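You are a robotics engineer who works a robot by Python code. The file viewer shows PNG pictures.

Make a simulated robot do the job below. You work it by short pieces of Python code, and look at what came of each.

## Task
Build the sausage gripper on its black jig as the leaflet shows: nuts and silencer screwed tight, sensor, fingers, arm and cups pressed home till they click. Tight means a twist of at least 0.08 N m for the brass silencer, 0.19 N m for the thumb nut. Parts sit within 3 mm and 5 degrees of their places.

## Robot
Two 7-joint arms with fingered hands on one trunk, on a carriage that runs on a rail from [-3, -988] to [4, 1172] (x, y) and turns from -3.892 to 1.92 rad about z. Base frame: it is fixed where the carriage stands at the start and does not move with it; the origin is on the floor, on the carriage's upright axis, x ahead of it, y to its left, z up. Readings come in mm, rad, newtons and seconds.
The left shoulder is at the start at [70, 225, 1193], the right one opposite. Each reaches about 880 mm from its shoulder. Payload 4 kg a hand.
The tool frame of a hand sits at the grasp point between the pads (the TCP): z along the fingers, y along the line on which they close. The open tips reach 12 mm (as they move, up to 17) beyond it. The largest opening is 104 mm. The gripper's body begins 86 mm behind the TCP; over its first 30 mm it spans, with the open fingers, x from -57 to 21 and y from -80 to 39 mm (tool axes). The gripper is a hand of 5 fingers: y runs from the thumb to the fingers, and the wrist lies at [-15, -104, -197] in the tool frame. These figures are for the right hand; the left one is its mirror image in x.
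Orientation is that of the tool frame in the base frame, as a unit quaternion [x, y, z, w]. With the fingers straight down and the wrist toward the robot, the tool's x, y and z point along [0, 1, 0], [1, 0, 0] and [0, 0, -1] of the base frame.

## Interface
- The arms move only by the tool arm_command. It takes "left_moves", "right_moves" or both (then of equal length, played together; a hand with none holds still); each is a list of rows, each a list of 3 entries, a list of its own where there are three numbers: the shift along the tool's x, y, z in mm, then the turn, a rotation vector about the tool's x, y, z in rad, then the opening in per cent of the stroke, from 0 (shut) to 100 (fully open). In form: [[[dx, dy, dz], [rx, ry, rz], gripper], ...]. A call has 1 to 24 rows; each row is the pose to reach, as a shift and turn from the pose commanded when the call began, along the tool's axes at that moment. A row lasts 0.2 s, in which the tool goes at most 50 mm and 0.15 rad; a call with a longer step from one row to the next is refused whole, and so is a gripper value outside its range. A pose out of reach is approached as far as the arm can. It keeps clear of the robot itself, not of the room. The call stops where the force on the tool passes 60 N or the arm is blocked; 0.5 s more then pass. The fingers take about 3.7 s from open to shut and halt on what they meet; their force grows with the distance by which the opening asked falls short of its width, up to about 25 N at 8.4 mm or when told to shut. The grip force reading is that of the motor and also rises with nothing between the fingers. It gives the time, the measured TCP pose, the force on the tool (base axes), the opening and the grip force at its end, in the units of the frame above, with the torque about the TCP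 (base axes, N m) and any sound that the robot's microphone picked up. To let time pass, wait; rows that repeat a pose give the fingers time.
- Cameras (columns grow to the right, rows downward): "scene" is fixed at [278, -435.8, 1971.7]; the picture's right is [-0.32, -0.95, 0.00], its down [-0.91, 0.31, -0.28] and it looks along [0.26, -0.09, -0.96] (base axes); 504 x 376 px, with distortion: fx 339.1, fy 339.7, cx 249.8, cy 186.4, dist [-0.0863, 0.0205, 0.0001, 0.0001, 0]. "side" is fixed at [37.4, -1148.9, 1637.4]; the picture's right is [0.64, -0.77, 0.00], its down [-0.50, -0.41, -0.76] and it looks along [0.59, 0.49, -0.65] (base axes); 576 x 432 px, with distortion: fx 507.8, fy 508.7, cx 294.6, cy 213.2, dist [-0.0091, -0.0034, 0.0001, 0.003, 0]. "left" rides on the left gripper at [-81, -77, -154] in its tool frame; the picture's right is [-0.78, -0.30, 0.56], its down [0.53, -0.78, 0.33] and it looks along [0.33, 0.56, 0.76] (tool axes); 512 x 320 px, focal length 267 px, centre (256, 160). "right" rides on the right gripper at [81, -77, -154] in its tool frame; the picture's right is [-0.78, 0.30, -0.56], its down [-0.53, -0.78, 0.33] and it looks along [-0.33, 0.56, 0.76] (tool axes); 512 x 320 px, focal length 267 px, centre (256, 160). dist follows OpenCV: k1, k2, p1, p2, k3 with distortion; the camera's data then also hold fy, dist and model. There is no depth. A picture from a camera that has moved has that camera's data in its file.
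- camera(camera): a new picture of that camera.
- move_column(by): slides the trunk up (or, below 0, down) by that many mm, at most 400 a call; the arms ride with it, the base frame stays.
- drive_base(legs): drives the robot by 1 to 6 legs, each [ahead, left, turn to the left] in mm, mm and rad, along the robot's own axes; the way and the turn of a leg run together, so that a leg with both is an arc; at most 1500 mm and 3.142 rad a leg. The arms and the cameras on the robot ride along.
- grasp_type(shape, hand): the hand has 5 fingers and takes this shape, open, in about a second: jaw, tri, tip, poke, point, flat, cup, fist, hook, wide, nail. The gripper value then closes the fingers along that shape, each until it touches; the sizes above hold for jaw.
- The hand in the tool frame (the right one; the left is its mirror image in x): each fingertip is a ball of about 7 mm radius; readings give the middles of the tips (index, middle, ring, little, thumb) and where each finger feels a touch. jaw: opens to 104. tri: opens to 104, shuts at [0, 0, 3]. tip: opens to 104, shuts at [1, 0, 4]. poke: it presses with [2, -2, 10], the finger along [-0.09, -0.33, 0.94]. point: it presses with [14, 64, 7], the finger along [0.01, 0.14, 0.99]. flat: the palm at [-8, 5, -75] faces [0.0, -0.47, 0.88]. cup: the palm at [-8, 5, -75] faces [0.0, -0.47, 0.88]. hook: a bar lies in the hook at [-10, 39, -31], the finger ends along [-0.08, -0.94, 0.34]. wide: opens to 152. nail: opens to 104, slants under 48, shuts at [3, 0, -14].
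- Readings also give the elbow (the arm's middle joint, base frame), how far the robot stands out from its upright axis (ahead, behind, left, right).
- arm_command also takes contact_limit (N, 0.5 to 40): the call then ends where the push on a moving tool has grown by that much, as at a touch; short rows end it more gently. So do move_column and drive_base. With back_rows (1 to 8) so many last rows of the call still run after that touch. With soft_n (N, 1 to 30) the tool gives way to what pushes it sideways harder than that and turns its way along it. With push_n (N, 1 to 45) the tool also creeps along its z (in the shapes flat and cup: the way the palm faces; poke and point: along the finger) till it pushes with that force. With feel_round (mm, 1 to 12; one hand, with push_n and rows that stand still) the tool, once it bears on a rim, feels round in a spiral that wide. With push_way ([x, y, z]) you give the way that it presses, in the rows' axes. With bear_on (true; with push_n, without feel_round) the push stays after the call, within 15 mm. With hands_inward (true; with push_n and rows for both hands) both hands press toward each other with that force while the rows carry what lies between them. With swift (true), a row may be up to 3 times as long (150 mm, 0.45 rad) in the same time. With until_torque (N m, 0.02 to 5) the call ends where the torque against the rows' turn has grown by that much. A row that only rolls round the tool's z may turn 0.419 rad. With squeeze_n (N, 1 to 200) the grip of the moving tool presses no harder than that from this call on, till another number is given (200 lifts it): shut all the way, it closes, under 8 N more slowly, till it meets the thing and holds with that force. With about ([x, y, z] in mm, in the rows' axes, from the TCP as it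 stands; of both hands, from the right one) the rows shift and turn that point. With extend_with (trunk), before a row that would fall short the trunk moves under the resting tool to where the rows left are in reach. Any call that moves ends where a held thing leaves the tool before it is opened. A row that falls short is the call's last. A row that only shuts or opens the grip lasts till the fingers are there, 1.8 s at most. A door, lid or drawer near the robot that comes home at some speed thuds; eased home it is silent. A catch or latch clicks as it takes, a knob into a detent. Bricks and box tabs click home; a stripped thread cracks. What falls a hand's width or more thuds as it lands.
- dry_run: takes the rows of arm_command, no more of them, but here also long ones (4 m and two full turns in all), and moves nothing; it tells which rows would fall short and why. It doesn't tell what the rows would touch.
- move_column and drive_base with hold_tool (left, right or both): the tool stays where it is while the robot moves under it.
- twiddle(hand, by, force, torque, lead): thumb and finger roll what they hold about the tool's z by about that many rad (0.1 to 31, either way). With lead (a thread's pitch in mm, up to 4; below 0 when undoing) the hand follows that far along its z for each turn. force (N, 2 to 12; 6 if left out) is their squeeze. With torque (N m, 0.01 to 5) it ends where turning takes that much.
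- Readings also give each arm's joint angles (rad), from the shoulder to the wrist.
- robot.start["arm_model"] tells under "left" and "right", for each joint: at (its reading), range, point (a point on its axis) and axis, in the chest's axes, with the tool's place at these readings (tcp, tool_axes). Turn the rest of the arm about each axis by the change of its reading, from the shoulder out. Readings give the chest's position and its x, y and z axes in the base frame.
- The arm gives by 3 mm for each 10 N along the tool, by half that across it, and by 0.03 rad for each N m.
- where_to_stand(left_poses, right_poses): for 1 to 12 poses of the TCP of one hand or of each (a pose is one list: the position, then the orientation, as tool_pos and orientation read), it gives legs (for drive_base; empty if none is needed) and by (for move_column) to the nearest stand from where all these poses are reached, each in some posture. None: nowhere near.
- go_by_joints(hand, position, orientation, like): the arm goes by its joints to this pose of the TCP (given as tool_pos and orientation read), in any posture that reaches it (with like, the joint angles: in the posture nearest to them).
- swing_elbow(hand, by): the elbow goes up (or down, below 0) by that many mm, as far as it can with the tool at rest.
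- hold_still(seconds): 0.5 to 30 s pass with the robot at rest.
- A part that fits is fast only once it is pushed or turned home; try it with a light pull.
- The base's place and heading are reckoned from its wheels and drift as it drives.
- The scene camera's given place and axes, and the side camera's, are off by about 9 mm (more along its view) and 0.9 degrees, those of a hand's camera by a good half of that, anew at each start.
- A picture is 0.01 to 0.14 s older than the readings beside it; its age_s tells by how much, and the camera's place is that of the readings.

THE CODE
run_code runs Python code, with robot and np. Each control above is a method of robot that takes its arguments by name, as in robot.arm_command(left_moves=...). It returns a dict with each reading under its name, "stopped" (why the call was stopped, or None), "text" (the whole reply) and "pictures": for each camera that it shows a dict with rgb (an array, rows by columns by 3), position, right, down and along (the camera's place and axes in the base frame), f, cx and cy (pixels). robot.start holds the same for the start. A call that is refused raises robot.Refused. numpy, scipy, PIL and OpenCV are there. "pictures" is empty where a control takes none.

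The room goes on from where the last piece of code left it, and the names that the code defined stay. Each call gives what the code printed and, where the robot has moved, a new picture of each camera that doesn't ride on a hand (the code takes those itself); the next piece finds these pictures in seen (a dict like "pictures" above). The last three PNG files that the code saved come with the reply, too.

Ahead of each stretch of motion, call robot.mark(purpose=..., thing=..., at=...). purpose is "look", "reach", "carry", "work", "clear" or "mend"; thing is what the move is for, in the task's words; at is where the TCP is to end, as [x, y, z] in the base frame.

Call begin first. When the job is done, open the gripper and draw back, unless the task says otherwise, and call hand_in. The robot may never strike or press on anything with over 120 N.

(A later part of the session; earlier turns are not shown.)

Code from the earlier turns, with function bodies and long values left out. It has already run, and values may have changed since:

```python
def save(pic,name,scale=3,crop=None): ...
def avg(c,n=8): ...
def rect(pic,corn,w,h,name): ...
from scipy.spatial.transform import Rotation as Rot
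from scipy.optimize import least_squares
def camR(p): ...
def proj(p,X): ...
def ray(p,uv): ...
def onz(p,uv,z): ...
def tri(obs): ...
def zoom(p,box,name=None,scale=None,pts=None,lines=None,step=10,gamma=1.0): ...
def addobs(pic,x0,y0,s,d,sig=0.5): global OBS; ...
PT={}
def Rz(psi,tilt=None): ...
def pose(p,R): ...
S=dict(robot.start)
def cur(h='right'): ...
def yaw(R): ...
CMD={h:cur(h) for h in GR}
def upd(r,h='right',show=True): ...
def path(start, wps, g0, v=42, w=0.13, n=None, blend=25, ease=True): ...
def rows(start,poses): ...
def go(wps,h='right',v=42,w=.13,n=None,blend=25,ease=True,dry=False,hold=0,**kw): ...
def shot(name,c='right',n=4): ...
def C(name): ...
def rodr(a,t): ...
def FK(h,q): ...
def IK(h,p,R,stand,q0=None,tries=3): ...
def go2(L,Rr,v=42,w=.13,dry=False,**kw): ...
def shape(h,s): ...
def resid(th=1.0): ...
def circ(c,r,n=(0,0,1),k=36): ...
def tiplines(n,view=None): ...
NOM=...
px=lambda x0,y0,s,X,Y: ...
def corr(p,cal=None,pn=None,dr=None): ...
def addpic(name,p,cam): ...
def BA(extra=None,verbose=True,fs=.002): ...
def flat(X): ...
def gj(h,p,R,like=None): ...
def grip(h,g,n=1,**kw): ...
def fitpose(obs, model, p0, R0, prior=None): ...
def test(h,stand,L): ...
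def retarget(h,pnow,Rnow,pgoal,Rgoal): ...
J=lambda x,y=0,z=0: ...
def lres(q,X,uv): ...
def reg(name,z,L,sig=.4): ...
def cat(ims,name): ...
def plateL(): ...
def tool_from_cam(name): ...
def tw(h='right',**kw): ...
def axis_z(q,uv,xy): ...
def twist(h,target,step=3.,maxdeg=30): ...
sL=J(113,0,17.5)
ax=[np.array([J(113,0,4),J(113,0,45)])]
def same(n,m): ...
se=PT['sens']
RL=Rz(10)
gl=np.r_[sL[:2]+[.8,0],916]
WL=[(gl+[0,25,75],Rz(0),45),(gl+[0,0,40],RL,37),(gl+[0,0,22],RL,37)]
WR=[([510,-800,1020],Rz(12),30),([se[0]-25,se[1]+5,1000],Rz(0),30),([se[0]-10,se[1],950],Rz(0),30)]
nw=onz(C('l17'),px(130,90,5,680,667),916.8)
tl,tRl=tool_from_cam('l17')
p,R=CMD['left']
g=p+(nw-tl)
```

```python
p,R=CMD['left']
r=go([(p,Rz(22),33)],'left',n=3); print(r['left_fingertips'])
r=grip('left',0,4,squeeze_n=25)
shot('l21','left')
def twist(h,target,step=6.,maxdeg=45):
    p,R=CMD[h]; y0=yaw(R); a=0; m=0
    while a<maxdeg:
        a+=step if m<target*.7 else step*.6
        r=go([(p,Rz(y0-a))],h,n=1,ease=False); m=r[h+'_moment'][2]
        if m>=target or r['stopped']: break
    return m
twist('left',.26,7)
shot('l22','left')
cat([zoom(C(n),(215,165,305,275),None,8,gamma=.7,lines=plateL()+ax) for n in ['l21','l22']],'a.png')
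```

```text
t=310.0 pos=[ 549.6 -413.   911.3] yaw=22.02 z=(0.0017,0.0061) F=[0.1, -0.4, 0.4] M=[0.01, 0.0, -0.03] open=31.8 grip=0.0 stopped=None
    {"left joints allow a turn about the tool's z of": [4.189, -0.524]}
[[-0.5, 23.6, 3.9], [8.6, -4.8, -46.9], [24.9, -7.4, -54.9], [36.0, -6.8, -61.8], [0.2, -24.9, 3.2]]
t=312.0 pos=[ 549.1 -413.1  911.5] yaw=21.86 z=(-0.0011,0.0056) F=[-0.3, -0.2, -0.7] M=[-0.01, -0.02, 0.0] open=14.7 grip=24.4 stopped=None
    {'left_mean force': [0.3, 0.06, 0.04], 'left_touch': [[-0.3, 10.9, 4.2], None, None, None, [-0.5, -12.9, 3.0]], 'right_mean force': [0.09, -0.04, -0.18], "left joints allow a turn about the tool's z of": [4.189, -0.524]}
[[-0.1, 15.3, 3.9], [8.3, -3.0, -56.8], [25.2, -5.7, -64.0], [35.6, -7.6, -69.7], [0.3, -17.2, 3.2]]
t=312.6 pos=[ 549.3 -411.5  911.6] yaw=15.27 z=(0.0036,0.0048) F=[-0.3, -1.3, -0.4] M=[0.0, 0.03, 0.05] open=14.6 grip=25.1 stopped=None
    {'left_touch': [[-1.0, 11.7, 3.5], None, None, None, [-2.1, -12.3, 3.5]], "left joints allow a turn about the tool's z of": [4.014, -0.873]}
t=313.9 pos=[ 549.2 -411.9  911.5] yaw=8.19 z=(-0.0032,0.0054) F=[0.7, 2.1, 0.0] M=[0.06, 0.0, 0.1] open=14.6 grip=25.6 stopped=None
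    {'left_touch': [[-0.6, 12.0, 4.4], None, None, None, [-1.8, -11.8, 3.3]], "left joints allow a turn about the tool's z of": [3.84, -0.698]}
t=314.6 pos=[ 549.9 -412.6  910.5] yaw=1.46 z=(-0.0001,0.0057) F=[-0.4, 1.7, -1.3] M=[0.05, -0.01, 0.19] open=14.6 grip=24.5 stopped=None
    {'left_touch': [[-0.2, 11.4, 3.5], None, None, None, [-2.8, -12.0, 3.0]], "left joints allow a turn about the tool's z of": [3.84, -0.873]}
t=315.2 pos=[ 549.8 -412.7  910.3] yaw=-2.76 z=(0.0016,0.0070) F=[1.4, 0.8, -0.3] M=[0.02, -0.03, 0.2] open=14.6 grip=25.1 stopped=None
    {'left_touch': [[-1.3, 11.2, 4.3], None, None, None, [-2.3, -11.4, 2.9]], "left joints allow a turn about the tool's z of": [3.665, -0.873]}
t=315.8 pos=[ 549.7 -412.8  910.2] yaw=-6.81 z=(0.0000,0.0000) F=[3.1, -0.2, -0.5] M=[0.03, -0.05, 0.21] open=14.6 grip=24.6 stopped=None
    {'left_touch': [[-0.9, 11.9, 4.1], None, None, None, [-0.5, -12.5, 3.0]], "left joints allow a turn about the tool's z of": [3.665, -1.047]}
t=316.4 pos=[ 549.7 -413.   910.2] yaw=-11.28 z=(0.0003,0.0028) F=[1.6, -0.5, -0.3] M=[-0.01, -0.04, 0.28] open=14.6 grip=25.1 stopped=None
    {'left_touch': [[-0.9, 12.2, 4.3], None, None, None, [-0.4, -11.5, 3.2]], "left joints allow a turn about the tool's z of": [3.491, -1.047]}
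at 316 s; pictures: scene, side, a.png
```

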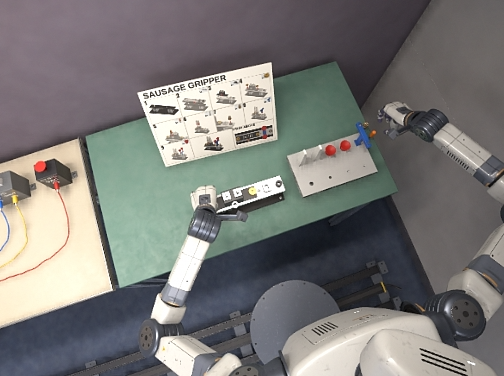

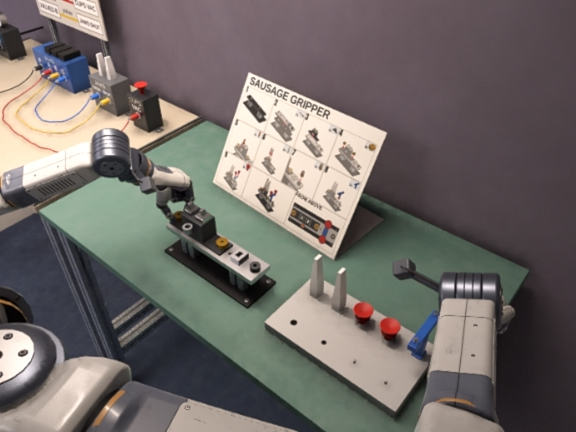

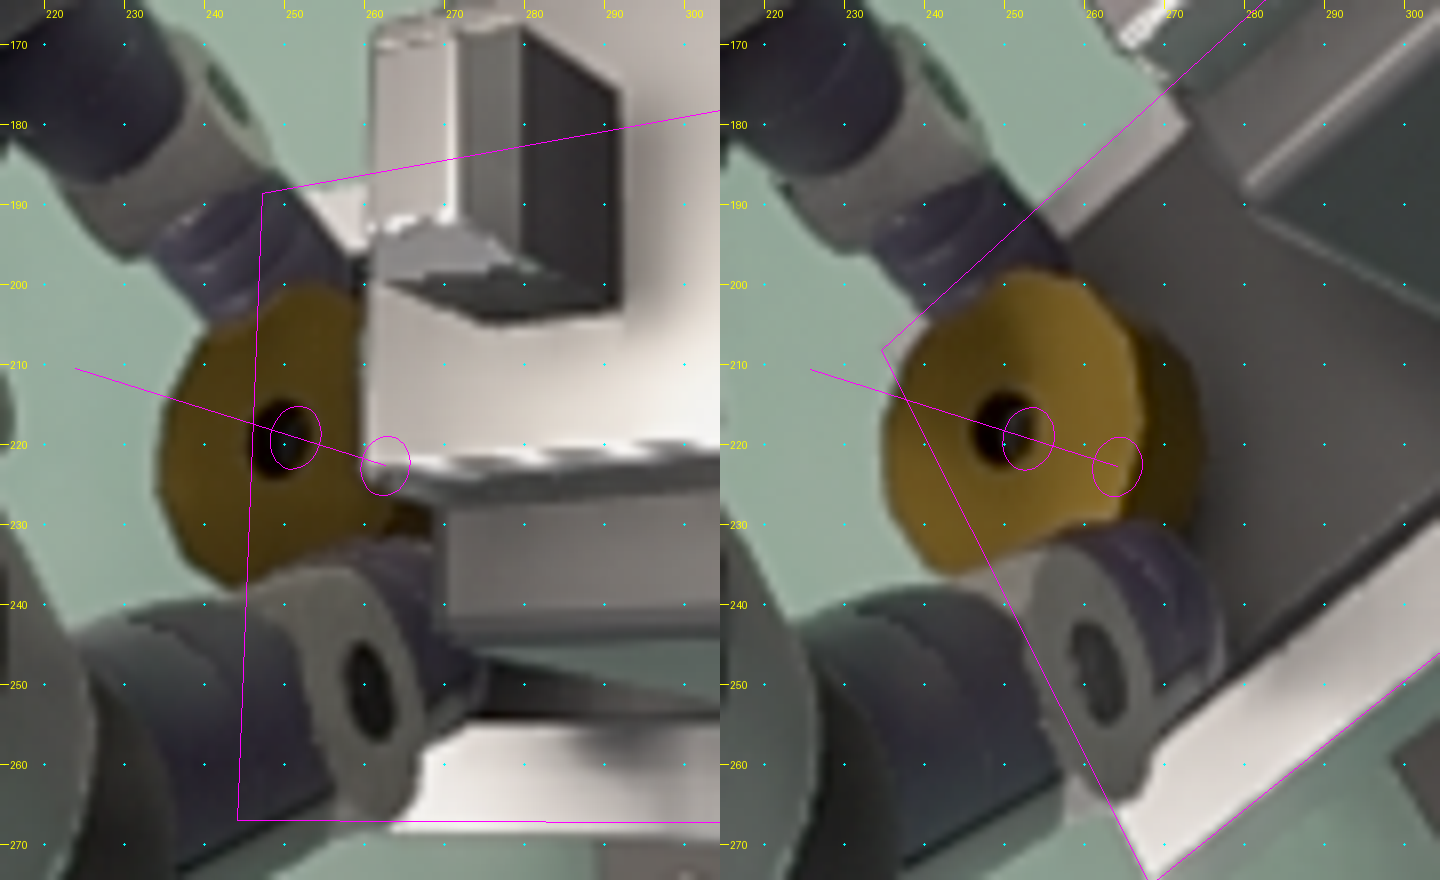

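```python
BA(flat,('a','s','f','c','q'))
N=corr(NOM['right']); NL=corr(NOM['left'])
KP=np.array([[516,-479,936],[547,-462,950],[547,-462,1030],[547,-496,1030],[546,-640,904],[510,-597,1020],[583,-597,1020],[520,-395,892]])
HP=np.array([[0,0,10],[0,55,-35],[55,35,-80],[-20,45,-80],[-81,-66,-143],[15,-104,-197],[0,-45,-30]])
def cost(x):
    R=Rz(x[3],[x[4],x[5],0]); T=R.inv().apply(KP-x[:3]); uv=proj(NL,T); H=x[:3]+R.apply(HP); m=lambda a:np.maximum(a,0)
    return np.concatenate([m(285-uv[:,0]),m(uv[:,0]-495),m(15-uv[:,1]),m(uv[:,1]-300),m(-310-H[:,1]),m(930-H[:,2]),m(H[:,0]-660),[np.linalg.norm(H[4]-KP[0])*.03,x[4]*.05,x[5]*.05,(x[3]+70)*.05,(H[4,0]-420)*.1]])
s=least_squares(cost,[520,-280,1020,-70,20,0]); print(s.x,s.fun[-5:],np.abs(s.fun[:-5]).max())
Lp=s.x[:3]; LR=Rz(s.x[3],[s.x[4],s.x[5],0]); print(proj(NL,LR.inv().apply(KP-Lp))); print(Lp+LR.apply(HP))
p,R=CMD['left']
WL=[(p+[0,0,30],R,33),(p+[0,35,75],Rz(-20),33),(Lp,LR,33)]
go(WL,'left',dry=True)
se=PT['sens']; si=PT['sil']
L=[circ(se,6),circ(se-[0,0,27],6),circ(se-[0,0,30],7),circ(np.r_[se[:2],821],5.5),circ(si,7),circ(si-[0,0,22],9),circ(np.r_[si[:2],821],4.8)]
cat([zoom(C('side0'),(435,335,480,390),None,14,lines=L,gamma=.6),zoom(C('side0'),(435,335,480,390),None,14,gamma=.6)],'a.png')
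cat([zoom(C('r34'),(180,165,235,235),None,12,lines=L,gamma=.6),zoom(C('r17'),(105,60,185,130),None,9,lines=L,gamma=.6)],'b.png')
```

```text
scene [ -2.45   0.54  -5.58   3.04 -12.95  -5.85  -0.19]
side [ -0.59  -4.08   7.46  -2.17 -12.2   -6.45   0.12]
left [  1.61   0.54  16.32 -13.15  -3.93   7.65   0.57]
right [ 2.28 -2.17 -9.45 12.35 -4.03 -1.12 -0.76]
rms 0.48748872390558634 cost 106.3005984125436 {0: array([ 1.01, -0.37,  0.14])}
f1 [ 606.2 -749.3  948.8]; f2 [ 605.9 -804.5  948.8]; cup1 [ 605.8 -859.3  878.5]; cup2 [ 605.7 -917.5  878.4]; sens [  619.6 -1040.5   875.7]; sil [  665.6 -1037.9   855.2]; qFR [ 576.4 -395.4  891.9]; qFL [ 519.8 -394.6  892. ]; qHb [ 547.6 -445.   892. ]; qSf [ 548.6 -412.4  908.4]; qHs [ 547.  -569.4  891.9]; qSn [ 547.4 -547.3  908.6]; qSock [ 546.4 -596.9  907.7]; qPort [ 546.4 -639.8  904.1]; qNL [ 518.2 -654.3  891.7]; qNR [ 574.3 -654.7  891.9]; armF [ 646.  -980.4  928.4]; armN [ 574.2 -979.6  928.6]; aRing [ 516.3 -479.1  936.2]; aT2 [ 546.4 -461.4  971.7]; aT1 [ 545.7 -497.   972.5]
[ 573.74 -303.25  947.64  -42.26  -51.33  -16.29] [ 8.17 -2.57 -0.81  1.39  0.04] 0.23765584380475957
[[466.98 133.47]
 [412.09 131.27]
 [382.69  40.82]
 [403.09  36.12]
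 [495.04 122.98]
 [495.    14.93]
 [418.09  49.71]
 [431.27 235.24]]
[[ 577.79 -310.24  941.74]
 [ 589.46 -297.2  1010.62]
 [ 600.76 -224.28 1008.33]
 [ 551.09 -275.09 1034.35]
 [ 420.36 -232.56 1000.97]
 [ 448.35 -121.4   980.13]
 [ 537.11 -267.25  930.7 ]]
15 rows: every row is in reach
left fingertips at the last pose, as now bent (base frame): [[584.0, -311.0, 957.0], [555.0, -256.0, 979.0], [564.0, -240.0, 978.0], [570.0, -228.0, 976.0], [565.0, -301.0, 934.0]]
at 316 s; pictures: scene, side, a.png, b.png
```

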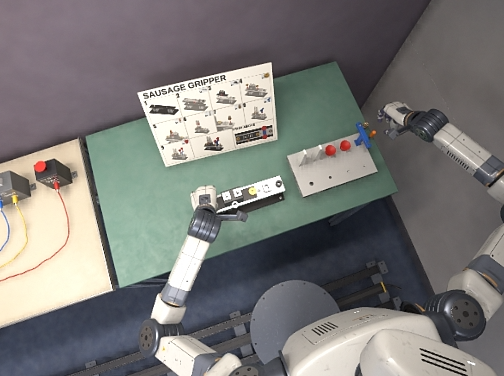

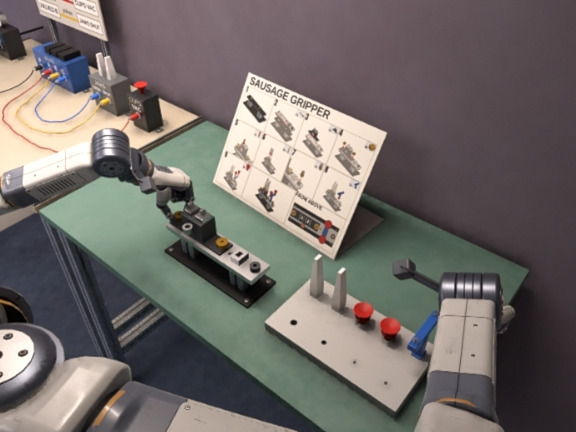

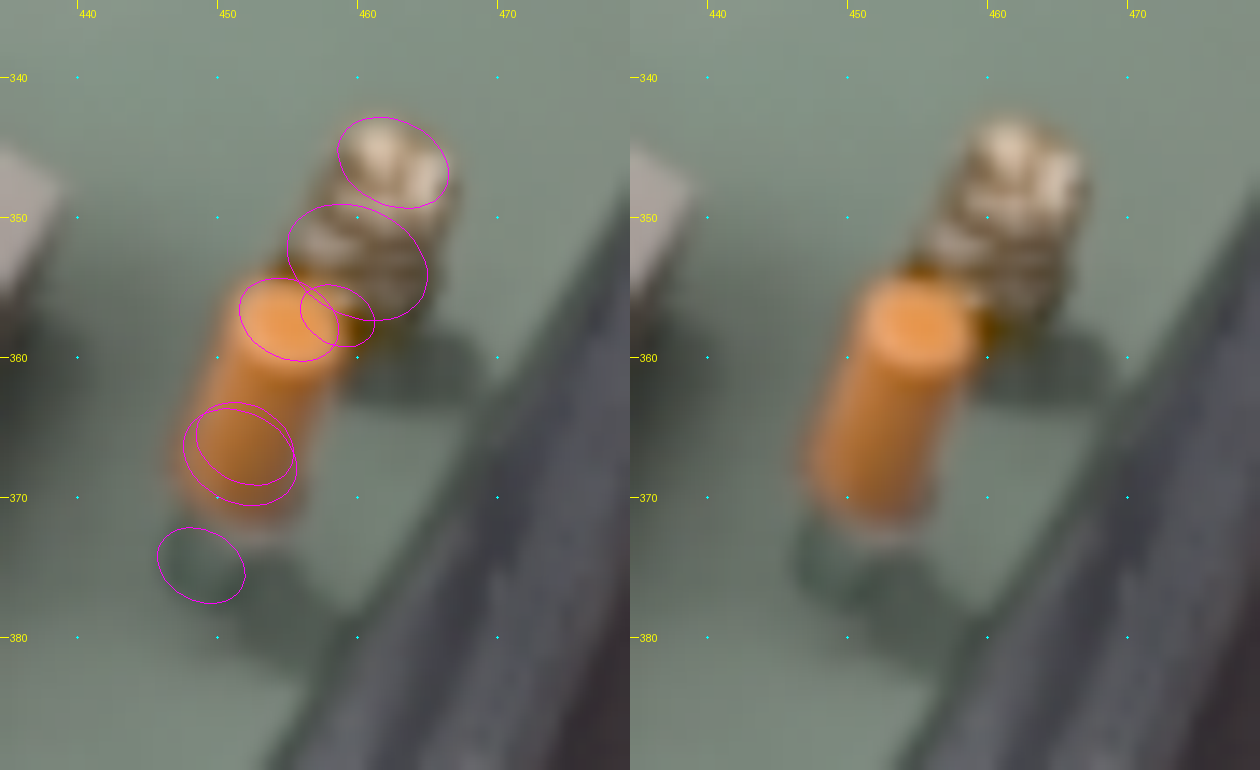

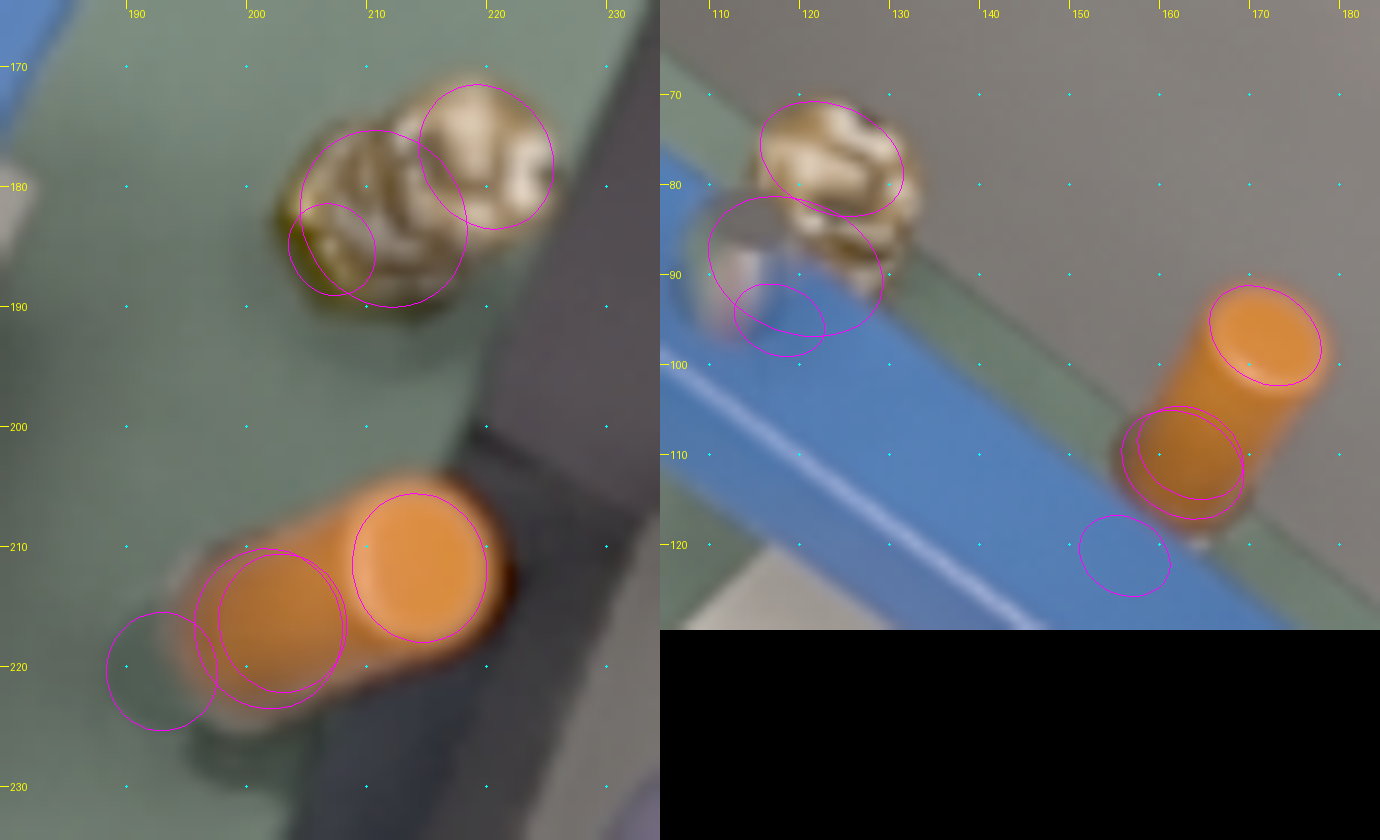

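```python
robot.mark(purpose='clear',thing='second thumb nut',at=[float(v) for v in Lp])
grip('left',31,squeeze_n=10)
p,R=CMD['left']
r=go([(p+[0,0,30],R,31),(p+[0,35,75],Rz(-20),31),(Lp+[0,0,25],Rz(-40,[-42,-13,0]),31),(Lp,LR,31)],'left',v=30,blend=15); print(r['left_elbow'])
Rs=Rz(0); g=np.r_[se[:2],869.]+Rs.apply([0,.4,0])
robot.mark(purpose='reach',thing='sensor',at=[float(v) for v in g])
r=go([(g+[0,0,45],Rs),(g+[0,0,24],Rs)],v=20,blend=10)
shot('r35'); shot('l23','left'); shot('s14','side')
def sensL(top,R=Rot.identity()):
    n=R.apply([0,0,1.]); return [circ(top,7,n),circ(top-31*n,8,n),circ(top-34.7*n,8,n),circ(top-54.7*n,5.7,n)]
zoom(C('r35'),(170,130,330,280),'a.png',7,lines=sensL(se),gamma=.7)
zoom(C('l23'),(256,0,512,320),'b.png',4,step=20,lines=plateL()+[circ(PT['aRing'],11),circ(PT['aRing'],6.3)],pts=[PT['aT1'],PT['aT2']],gamma=.7)
```

```text
t=318.5 pos=[ 547.4 -412.3  912. ] yaw=-11.77 z=(0.0000,0.0000) F=[0.4, 0.4, -0.1] M=[-0.03, 0.03, 0.01] open=33.9 grip=0.1 stopped=None
    {'left_mean force': [0.42, 0.12, -0.46], 'right_mean force': [0.1, -0.01, -0.07], "left joints allow a turn about the tool's z of": [3.491, -1.047]}
[[-0.1, 24.7, 3.9], [9.1, -3.9, -47.6], [24.5, -7.3, -55.0], [35.7, -8.9, -62.4], [0.2, -24.1, 3.3]]
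t=321.5 pos=[ 573.9 -304.1  948.8] yaw=-31.65 z=(0.4116,-0.6937) F=[0.3, 0.2, 0.1] M=[-0.05, -0.01, -0.01] open=34.0 grip=0.0 stopped=None
    {"left joints allow a turn about the tool's z of": [2.094, -0.698]}
[130.3, -175.9, 973.9]
t=322.9 pos=[  620.7 -1040.7   894.3] yaw=0.32 z=(0.0028,-0.0028) F=[0.3, 0.2, -0.1] M=[0.0, 0.02, 0.0] open=30.6 grip=0.1 stopped=None
    {"right joints allow a turn about the tool's z of": [2.443, -0.175]}
at 323 s; pictures: scene, side, a.png, b.png
```

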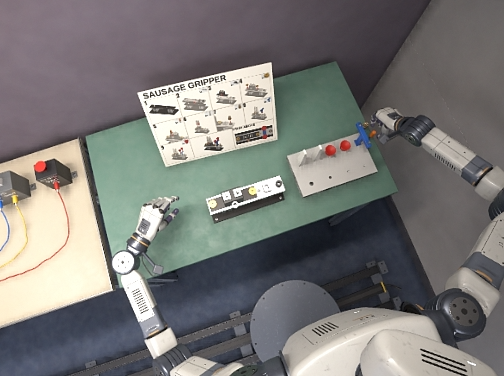

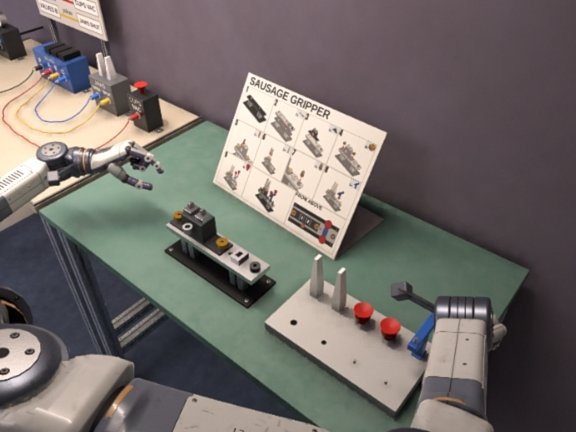

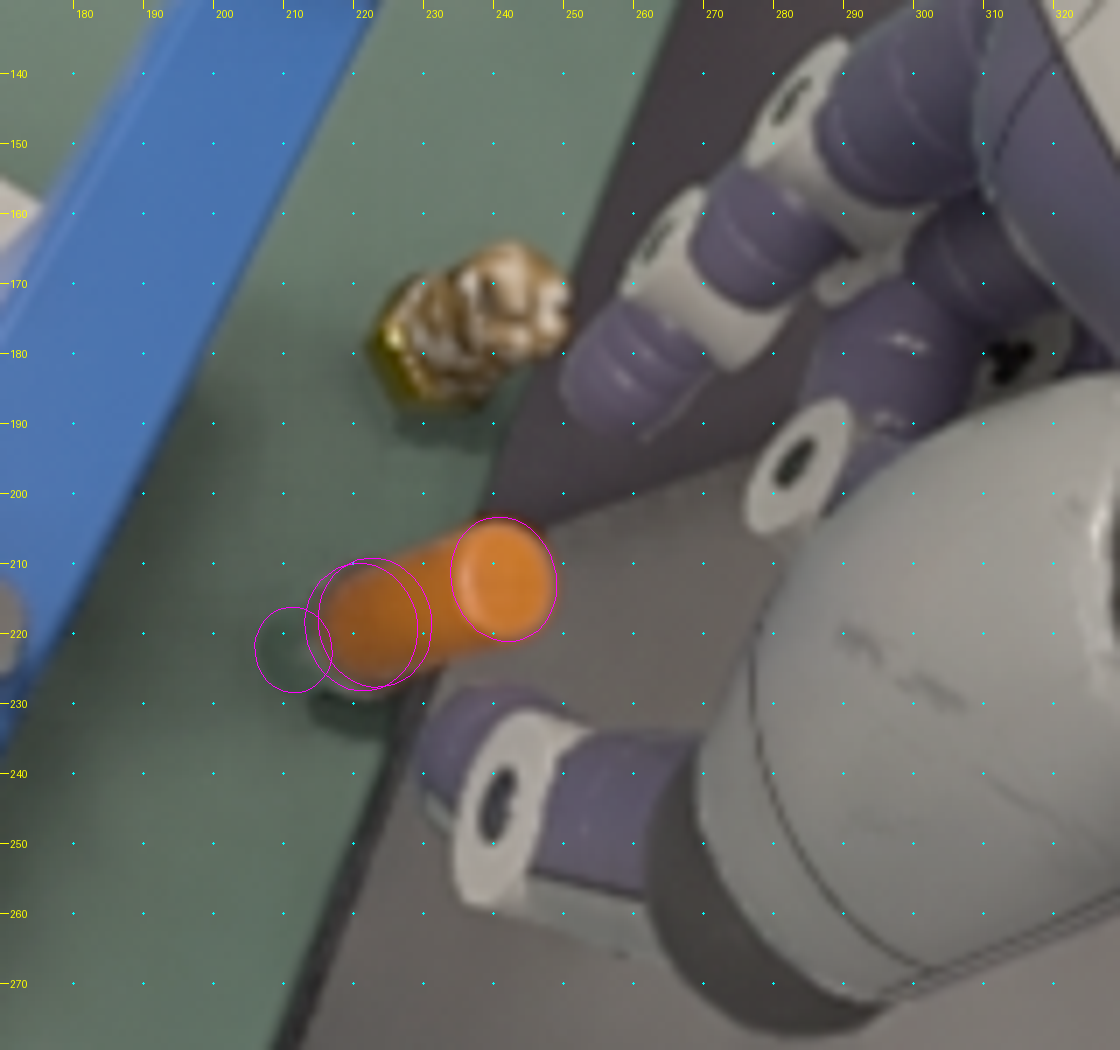

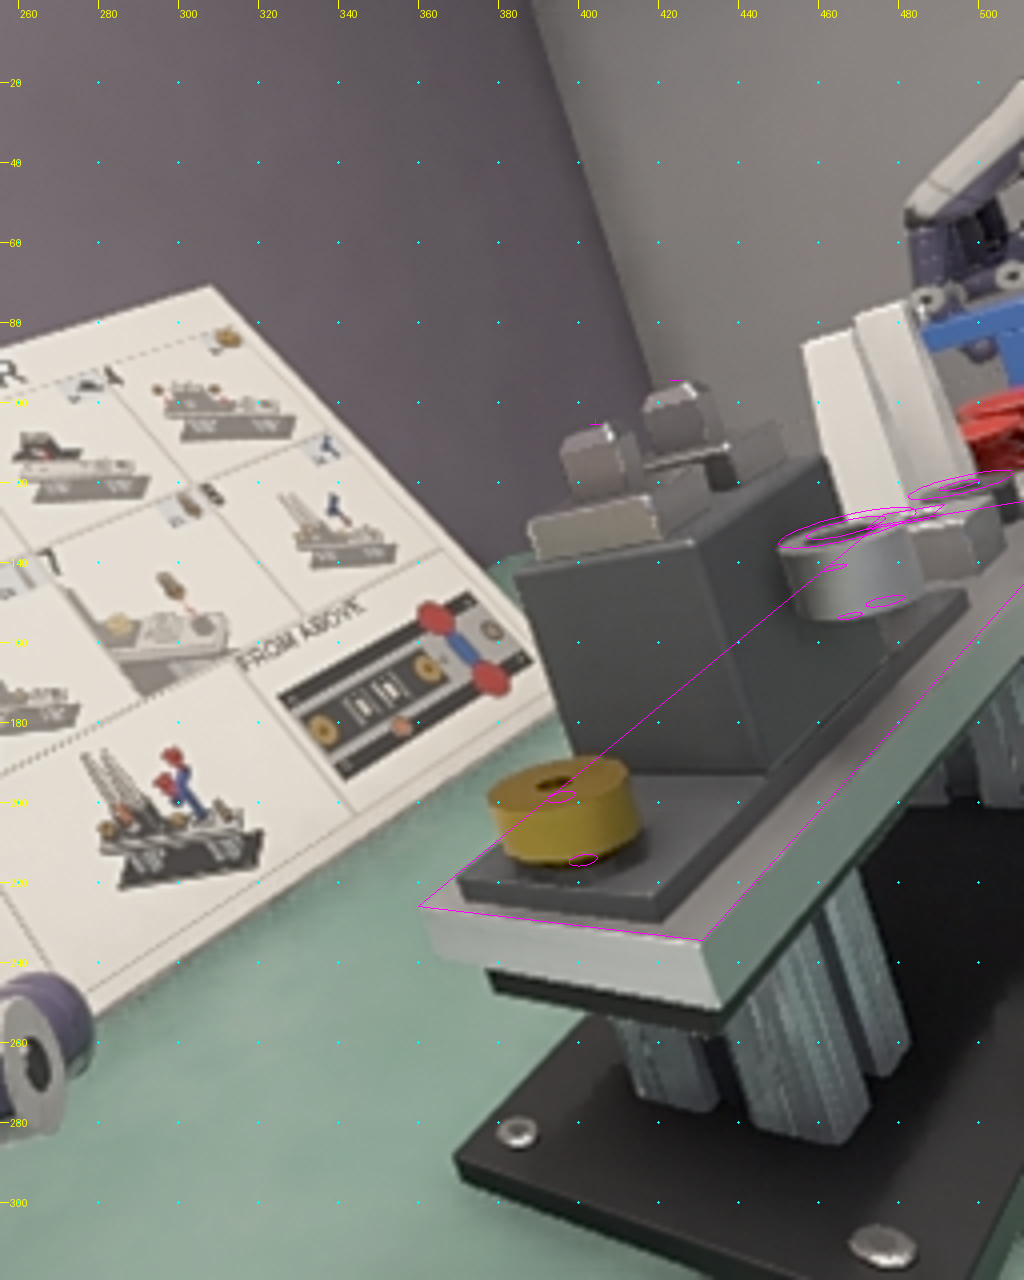

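```python
addobs('r35',170,130,7,dict(sens=(503,580),sil=(520,300)),.5)
def aim(name,uv,z,off,h='right'):
    nw=onz(C(name),uv,z); tl,tR=tool_from_cam(name); print('seen',nw,'in tool',tR.inv().apply(nw-tl),'tool',tl,'read',cur(h)[0],'cmd',CMD[h][0])
    return CMD[h][0]+nw-(tl+tR.apply(off))
g=aim('r35',px(170,130,7,503,580),se[2],[.3,-.4,-7]); print(g)
r=go([(g,Rs,26)],v=7,contact_limit=3)
shot('r36')
zoom(C('r36'),(200,150,300,270),'a.png',8,lines=sensL(se)+tiplines('r36'),gamma=.7)
```

```text
seen [  619.35 -1040.32   875.66] in tool [-1.1  -0.58 17.18] tool [  619.9  -1039.17   892.84] read [  620.7 -1040.7   894.3] cmd [  619.98 -1040.47   893.  ]
[  619.85 -1041.93   868.82]
t=324.6 pos=[  620.8 -1041.1   868.3] yaw=0.32 z=(0.0028,-0.0028) F=[0.1, -1.0, 0.6] M=[-0.06, 0.03, 0.01] open=27.8 grip=0.0 stopped=None
    {"right joints allow a turn about the tool's z of": [2.269, 0.0]}
at 325 s; pictures: scene, side, a.png
```

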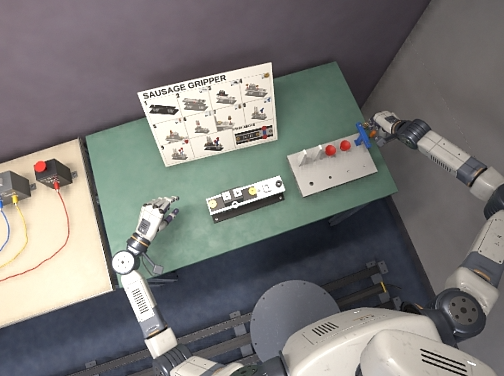

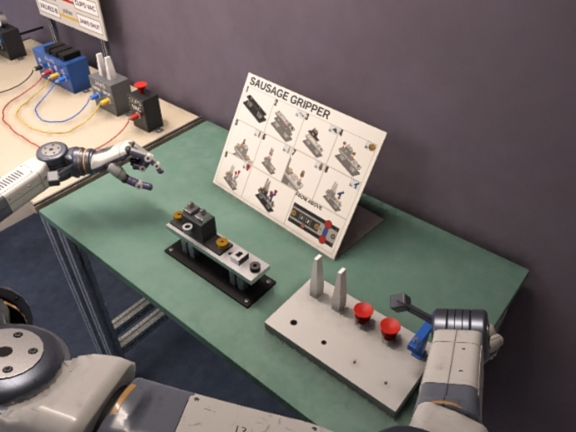

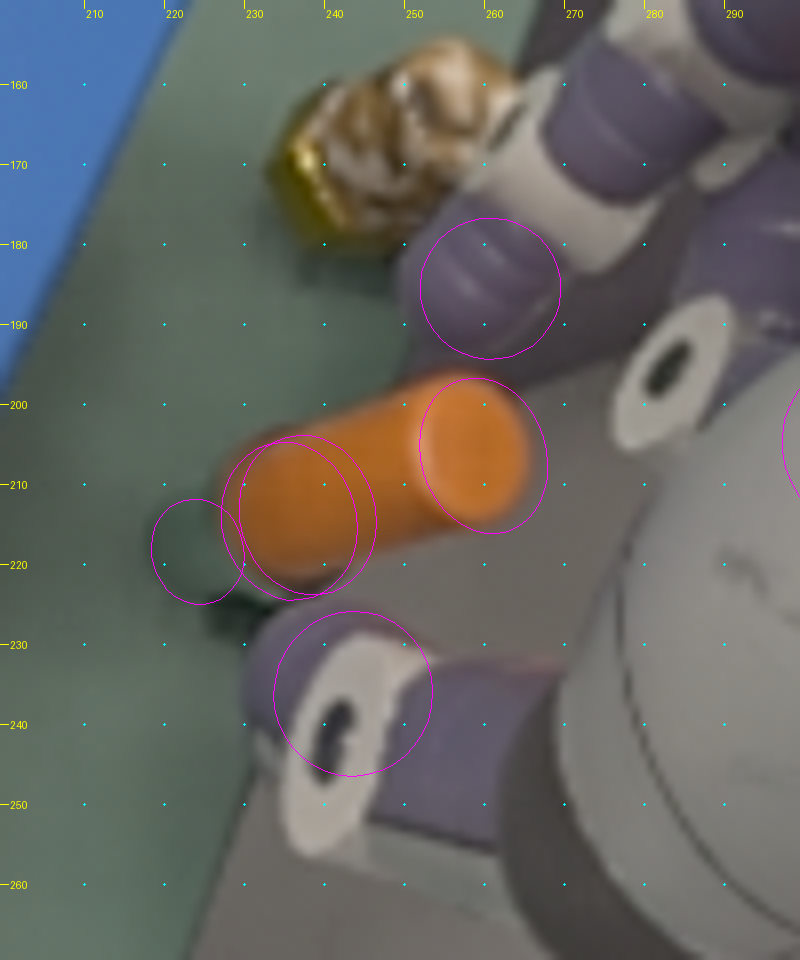

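```python
t=onz(N,px(200,150,8,471,447),-7.2); print(t)
if abs(t[0]-.3)>1.2 or abs(t[1]+.4)>1.5: go([(CMD['right'][0]+Rs.apply([t[0]-.3,t[1]+.4,0]),Rs)],n=1)
grip('right',0,3,squeeze_n=14)
shot('r37')
ring=PT['aRing']
robot.mark(purpose='carry',thing='sensor',at=[float(ring[0]),float(ring[1]),964])
p,R=CMD['right']
r=go([(p+[0,0,45],R)],v=12)
shot('r38')
cat([zoom(C(n),(205,150,295,270),None,8,gamma=.7) for n in ['r37','r38']],'a.png')
```

```text
[-0.42 -0.05 -7.2 ]
t=326.5 pos=[  620.7 -1041.1   868.3] yaw=0.32 z=(0.0028,-0.0028) F=[-0.9, 0.6, 0.1] M=[0.01, 0.02, 0.02] open=7.7 grip=6.0 stopped=None
    {'left_mean force': [0.07, -0.05, 0.12], 'right_mean force': [0.12, -0.24, -0.01], 'right_touch': [[1.5, 4.2, 3.8], None, None, None, [2.6, -7.6, 3.2]], "right joints allow a turn about the tool's z of": [2.269, 0.0]}
[[1.0, 9.7, 4.3], [-8.5, -4.1, -57.2], [-25.3, -7.7, -63.8], [-36.2, -7.3, -68.5], [3.0, -14.9, 3.0]]
t=328.2 pos=[  621.8 -1041.4   913.8] yaw=0.32 z=(0.0042,-0.0014) F=[0.2, -0.3, 0.2] M=[-0.02, 0.0, 0.01] open=7.7 grip=11.1 stopped=None
    {'right_touch': [[1.2, 3.8, 4.0], None, None, None, [0.0, -8.8, 3.1]], "right joints allow a turn about the tool's z of": [2.443, -1.396]}
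at 328 s; pictures: scene, side, a.png
```

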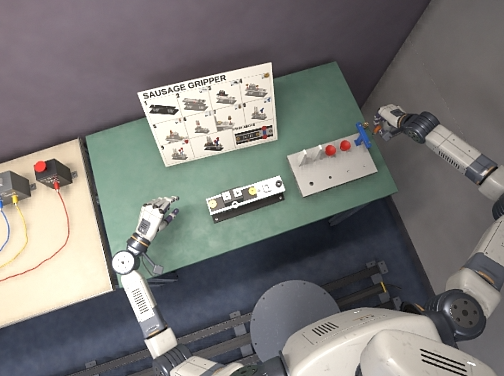

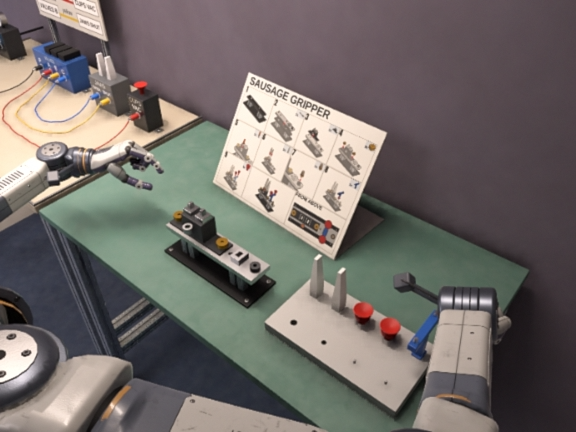

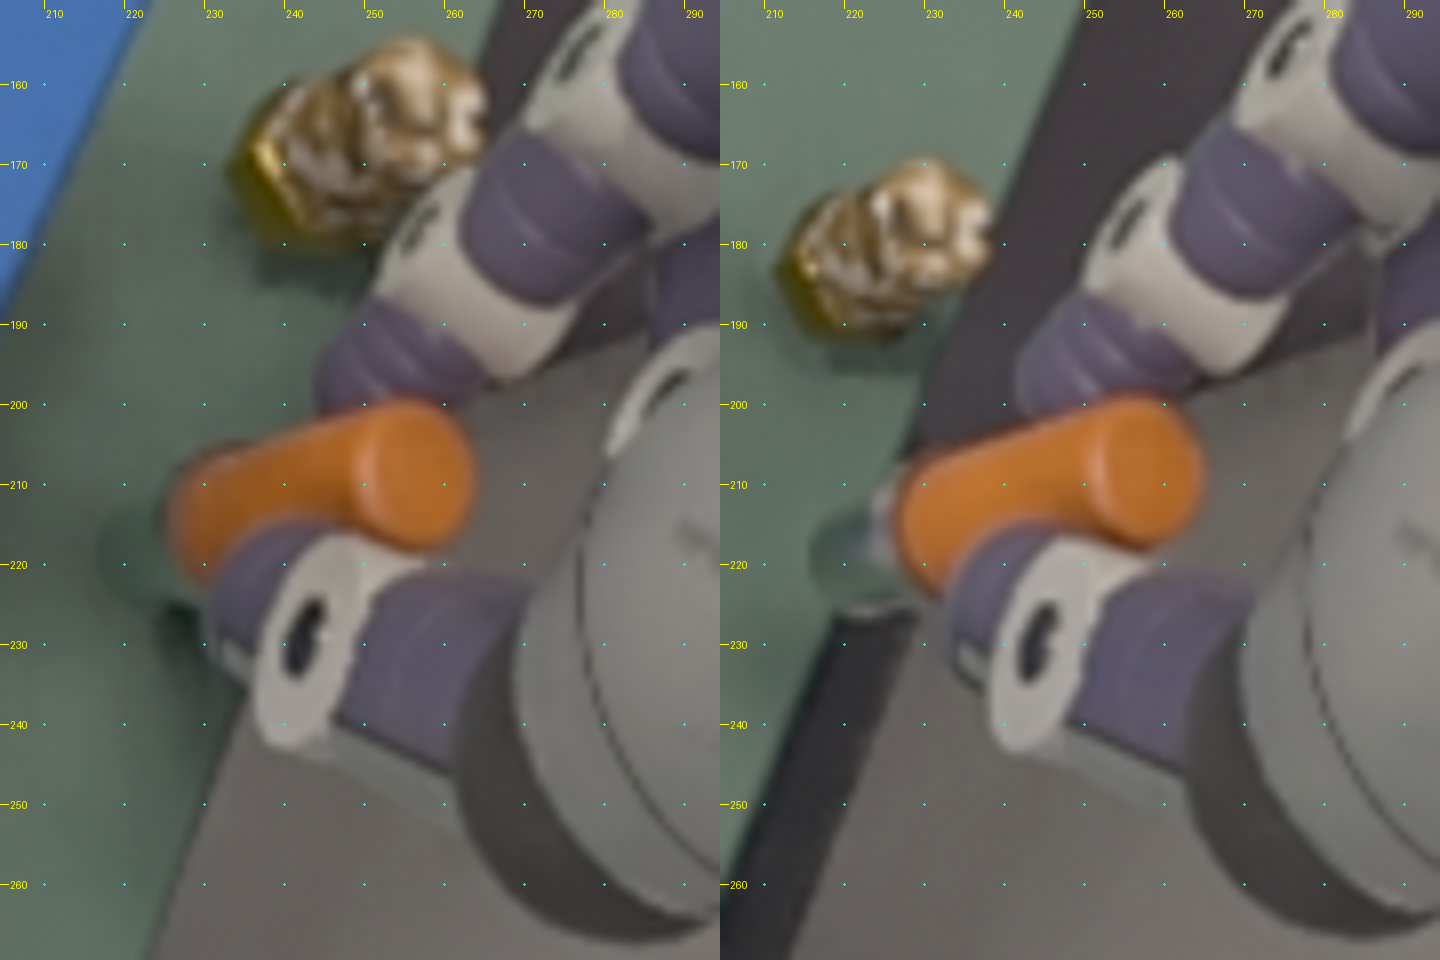

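```python
top=onz(N,px(205,150,8,1146-720,472),-7.2); bot=onz(N,px(205,150,8,853-720,561),47.4); print(top,bot)
def upright(R,axis_tool):
    a=R.apply(axis_tool/np.linalg.norm(axis_tool)); v=np.cross(a,[0,0,-1.]); return Rot.from_rotvec(v/np.linalg.norm(v)*np.arcsin(np.linalg.norm(v)))*R
R1=upright(Rz(70),bot-top); g=ring+[0,0,9]-R1.apply(bot); p,R=CMD['right']
W=[(np.r_[p[:2],1000],R),([520,-930,1035],Rz(18)),([512,-560,1045],Rz(62)),(g+[0,0,35],R1),(g,R1)]
go(W,dry=True,v=36,blend=16); r=go(W,v=36,blend=16); print(r['right_joint angles'],g)
shot('r39'); shot('l24','left'); same('l24','l23'); shot('s15','side')
RG=[circ(ring,11),circ(ring,6.3),np.array([ring,ring+[0,0,80]])]
cat([zoom(C('r39'),(190,165,280,260),None,8,gamma=.7,lines=RG),zoom(C('l24'),(415,45,495,160),None,8,gamma=.7,lines=RG)],'a.png')
```

```text
[-0.73 -2.43 -7.2 ] [ 0.52 -2.61 47.4 ]
22 rows: every row is in reach
right fingertips at the last pose, as now bent (base frame): [[518.0, -468.0, 986.0], [522.0, -480.0, 1050.0], [537.0, -489.0, 1057.0], [548.0, -493.0, 1062.0], [512.0, -490.0, 987.0]]
t=333.2 pos=[ 514.6 -476.1  992.2] yaw=70.19 z=(0.0260,-0.0025) F=[-0.8, 0.6, 2.4] M=[-0.02, -0.03, -0.01] open=8.6 grip=10.2 stopped=None
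    {'right_touch': [[-0.5, 4.5, 3.1], None, None, None, [-7.6, -8.3, 2.4]], "right joints allow a turn about the tool's z of": [2.443, -1.745]}
[1.482, 0.244, -1.627, 1.593, 1.354, -0.853, 0.169] [ 516.6  -476.55  992.56]
at 333 s; pictures: scene, side, a.png
```

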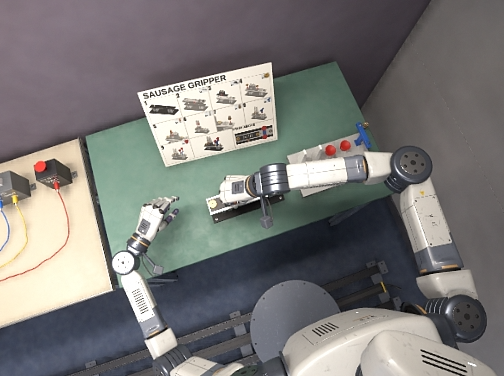

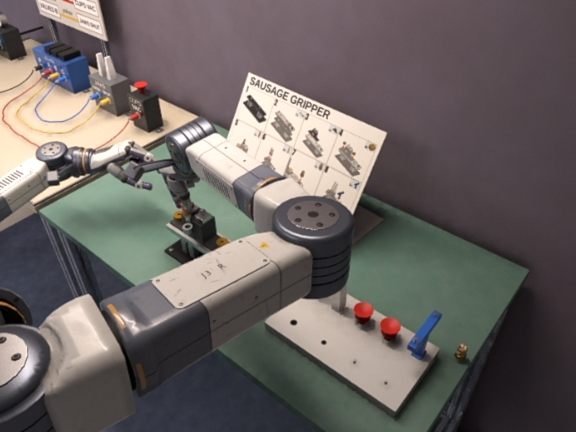

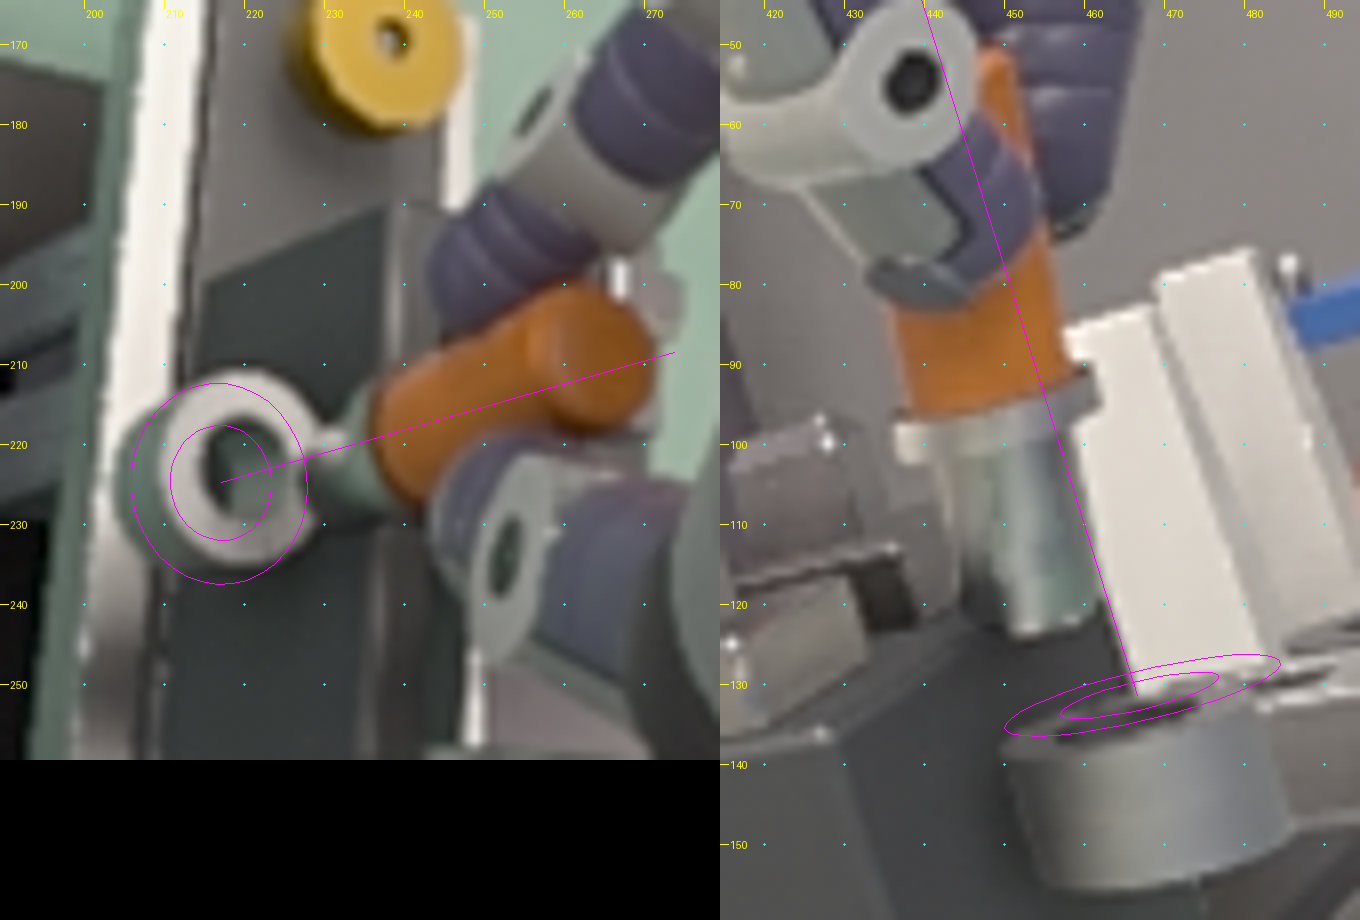

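```python
print(S['right_fingertips'])
reg('r39',(190,165,8),[(ring,(240,467)),(J(113,0,19.5),(392,39))])
reg('l24',(415,45,8),[(ring,(417,712))],.2)
zr=(190,165,8); zl=(415,45,8)
def fitaxis(obs,p0):
    # obs: (pic, distance along axis from p, uv)
    def f(x):
        n=np.array([x[3]/100,x[4]/100,1]); n/=np.linalg.norm(n)
        return np.concatenate([proj(q,x[:3]+d*n)-uv for q,d,uv in obs])
    s=least_squares(f,np.r_[p0,0,0]); n=np.array([s.x[3]/100,s.x[4]/100,1]); n/=np.linalg.norm(n); print('p',s.x[:3],'off',s.x[:3]-p0,'lean deg',np.degrees(n[:2]),'res',s.fun); return s.x[:3],n
sb,sn=fitaxis([(C('r39'),54.7,px(*zr,592,356)),(C('r39'),22,px(*zr,415,443)),(C('l24'),0,px(*zl,317,622)),(C('l24'),22,px(*zl,277,416))],ring)
def sensL2(b,n): return [circ(b+54.7*n,7,n),circ(b+23.5*n,8,n),circ(b+20*n,8,n),circ(b,5.7,n)]
cat([zoom(C('r39'),(190,165,280,260),None,8,gamma=.7,lines=RG+sensL2(sb,sn)),zoom(C('l24'),(415,45,495,160),None,8,gamma=.7,lines=RG+sensL2(sb,sn))],'a.png')
zoom(C('l24'),(380,0,512,160),'b.png',7,gamma=.7)
```

```text
[[2.1, 6.9, 3.8], [-7.2, -2.2, -58.9], [-24.9, -4.8, -66.4], [-36.5, -5.3, -70.7], [-7.5, -13.3, 0.6]]
reg r39 [-1.47  0.98 -0.54  0.95  2.42  0.26] res [ 0.09  0.37 -0.45 -0.25]
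reg l24 [-0.02 -1.16 -0.12 -1.22 -0.07  0.96] res [-0.   -0.05]
p [ 522.86 -481.54  946.31] off [ 6.57 -2.49 10.15] lean deg [-6.46  3.92] res [-0.41  0.09  1.39 -0.28  0.52  0.22  0.24  0.08]
at 333 s; pictures: a.png, b.png
```

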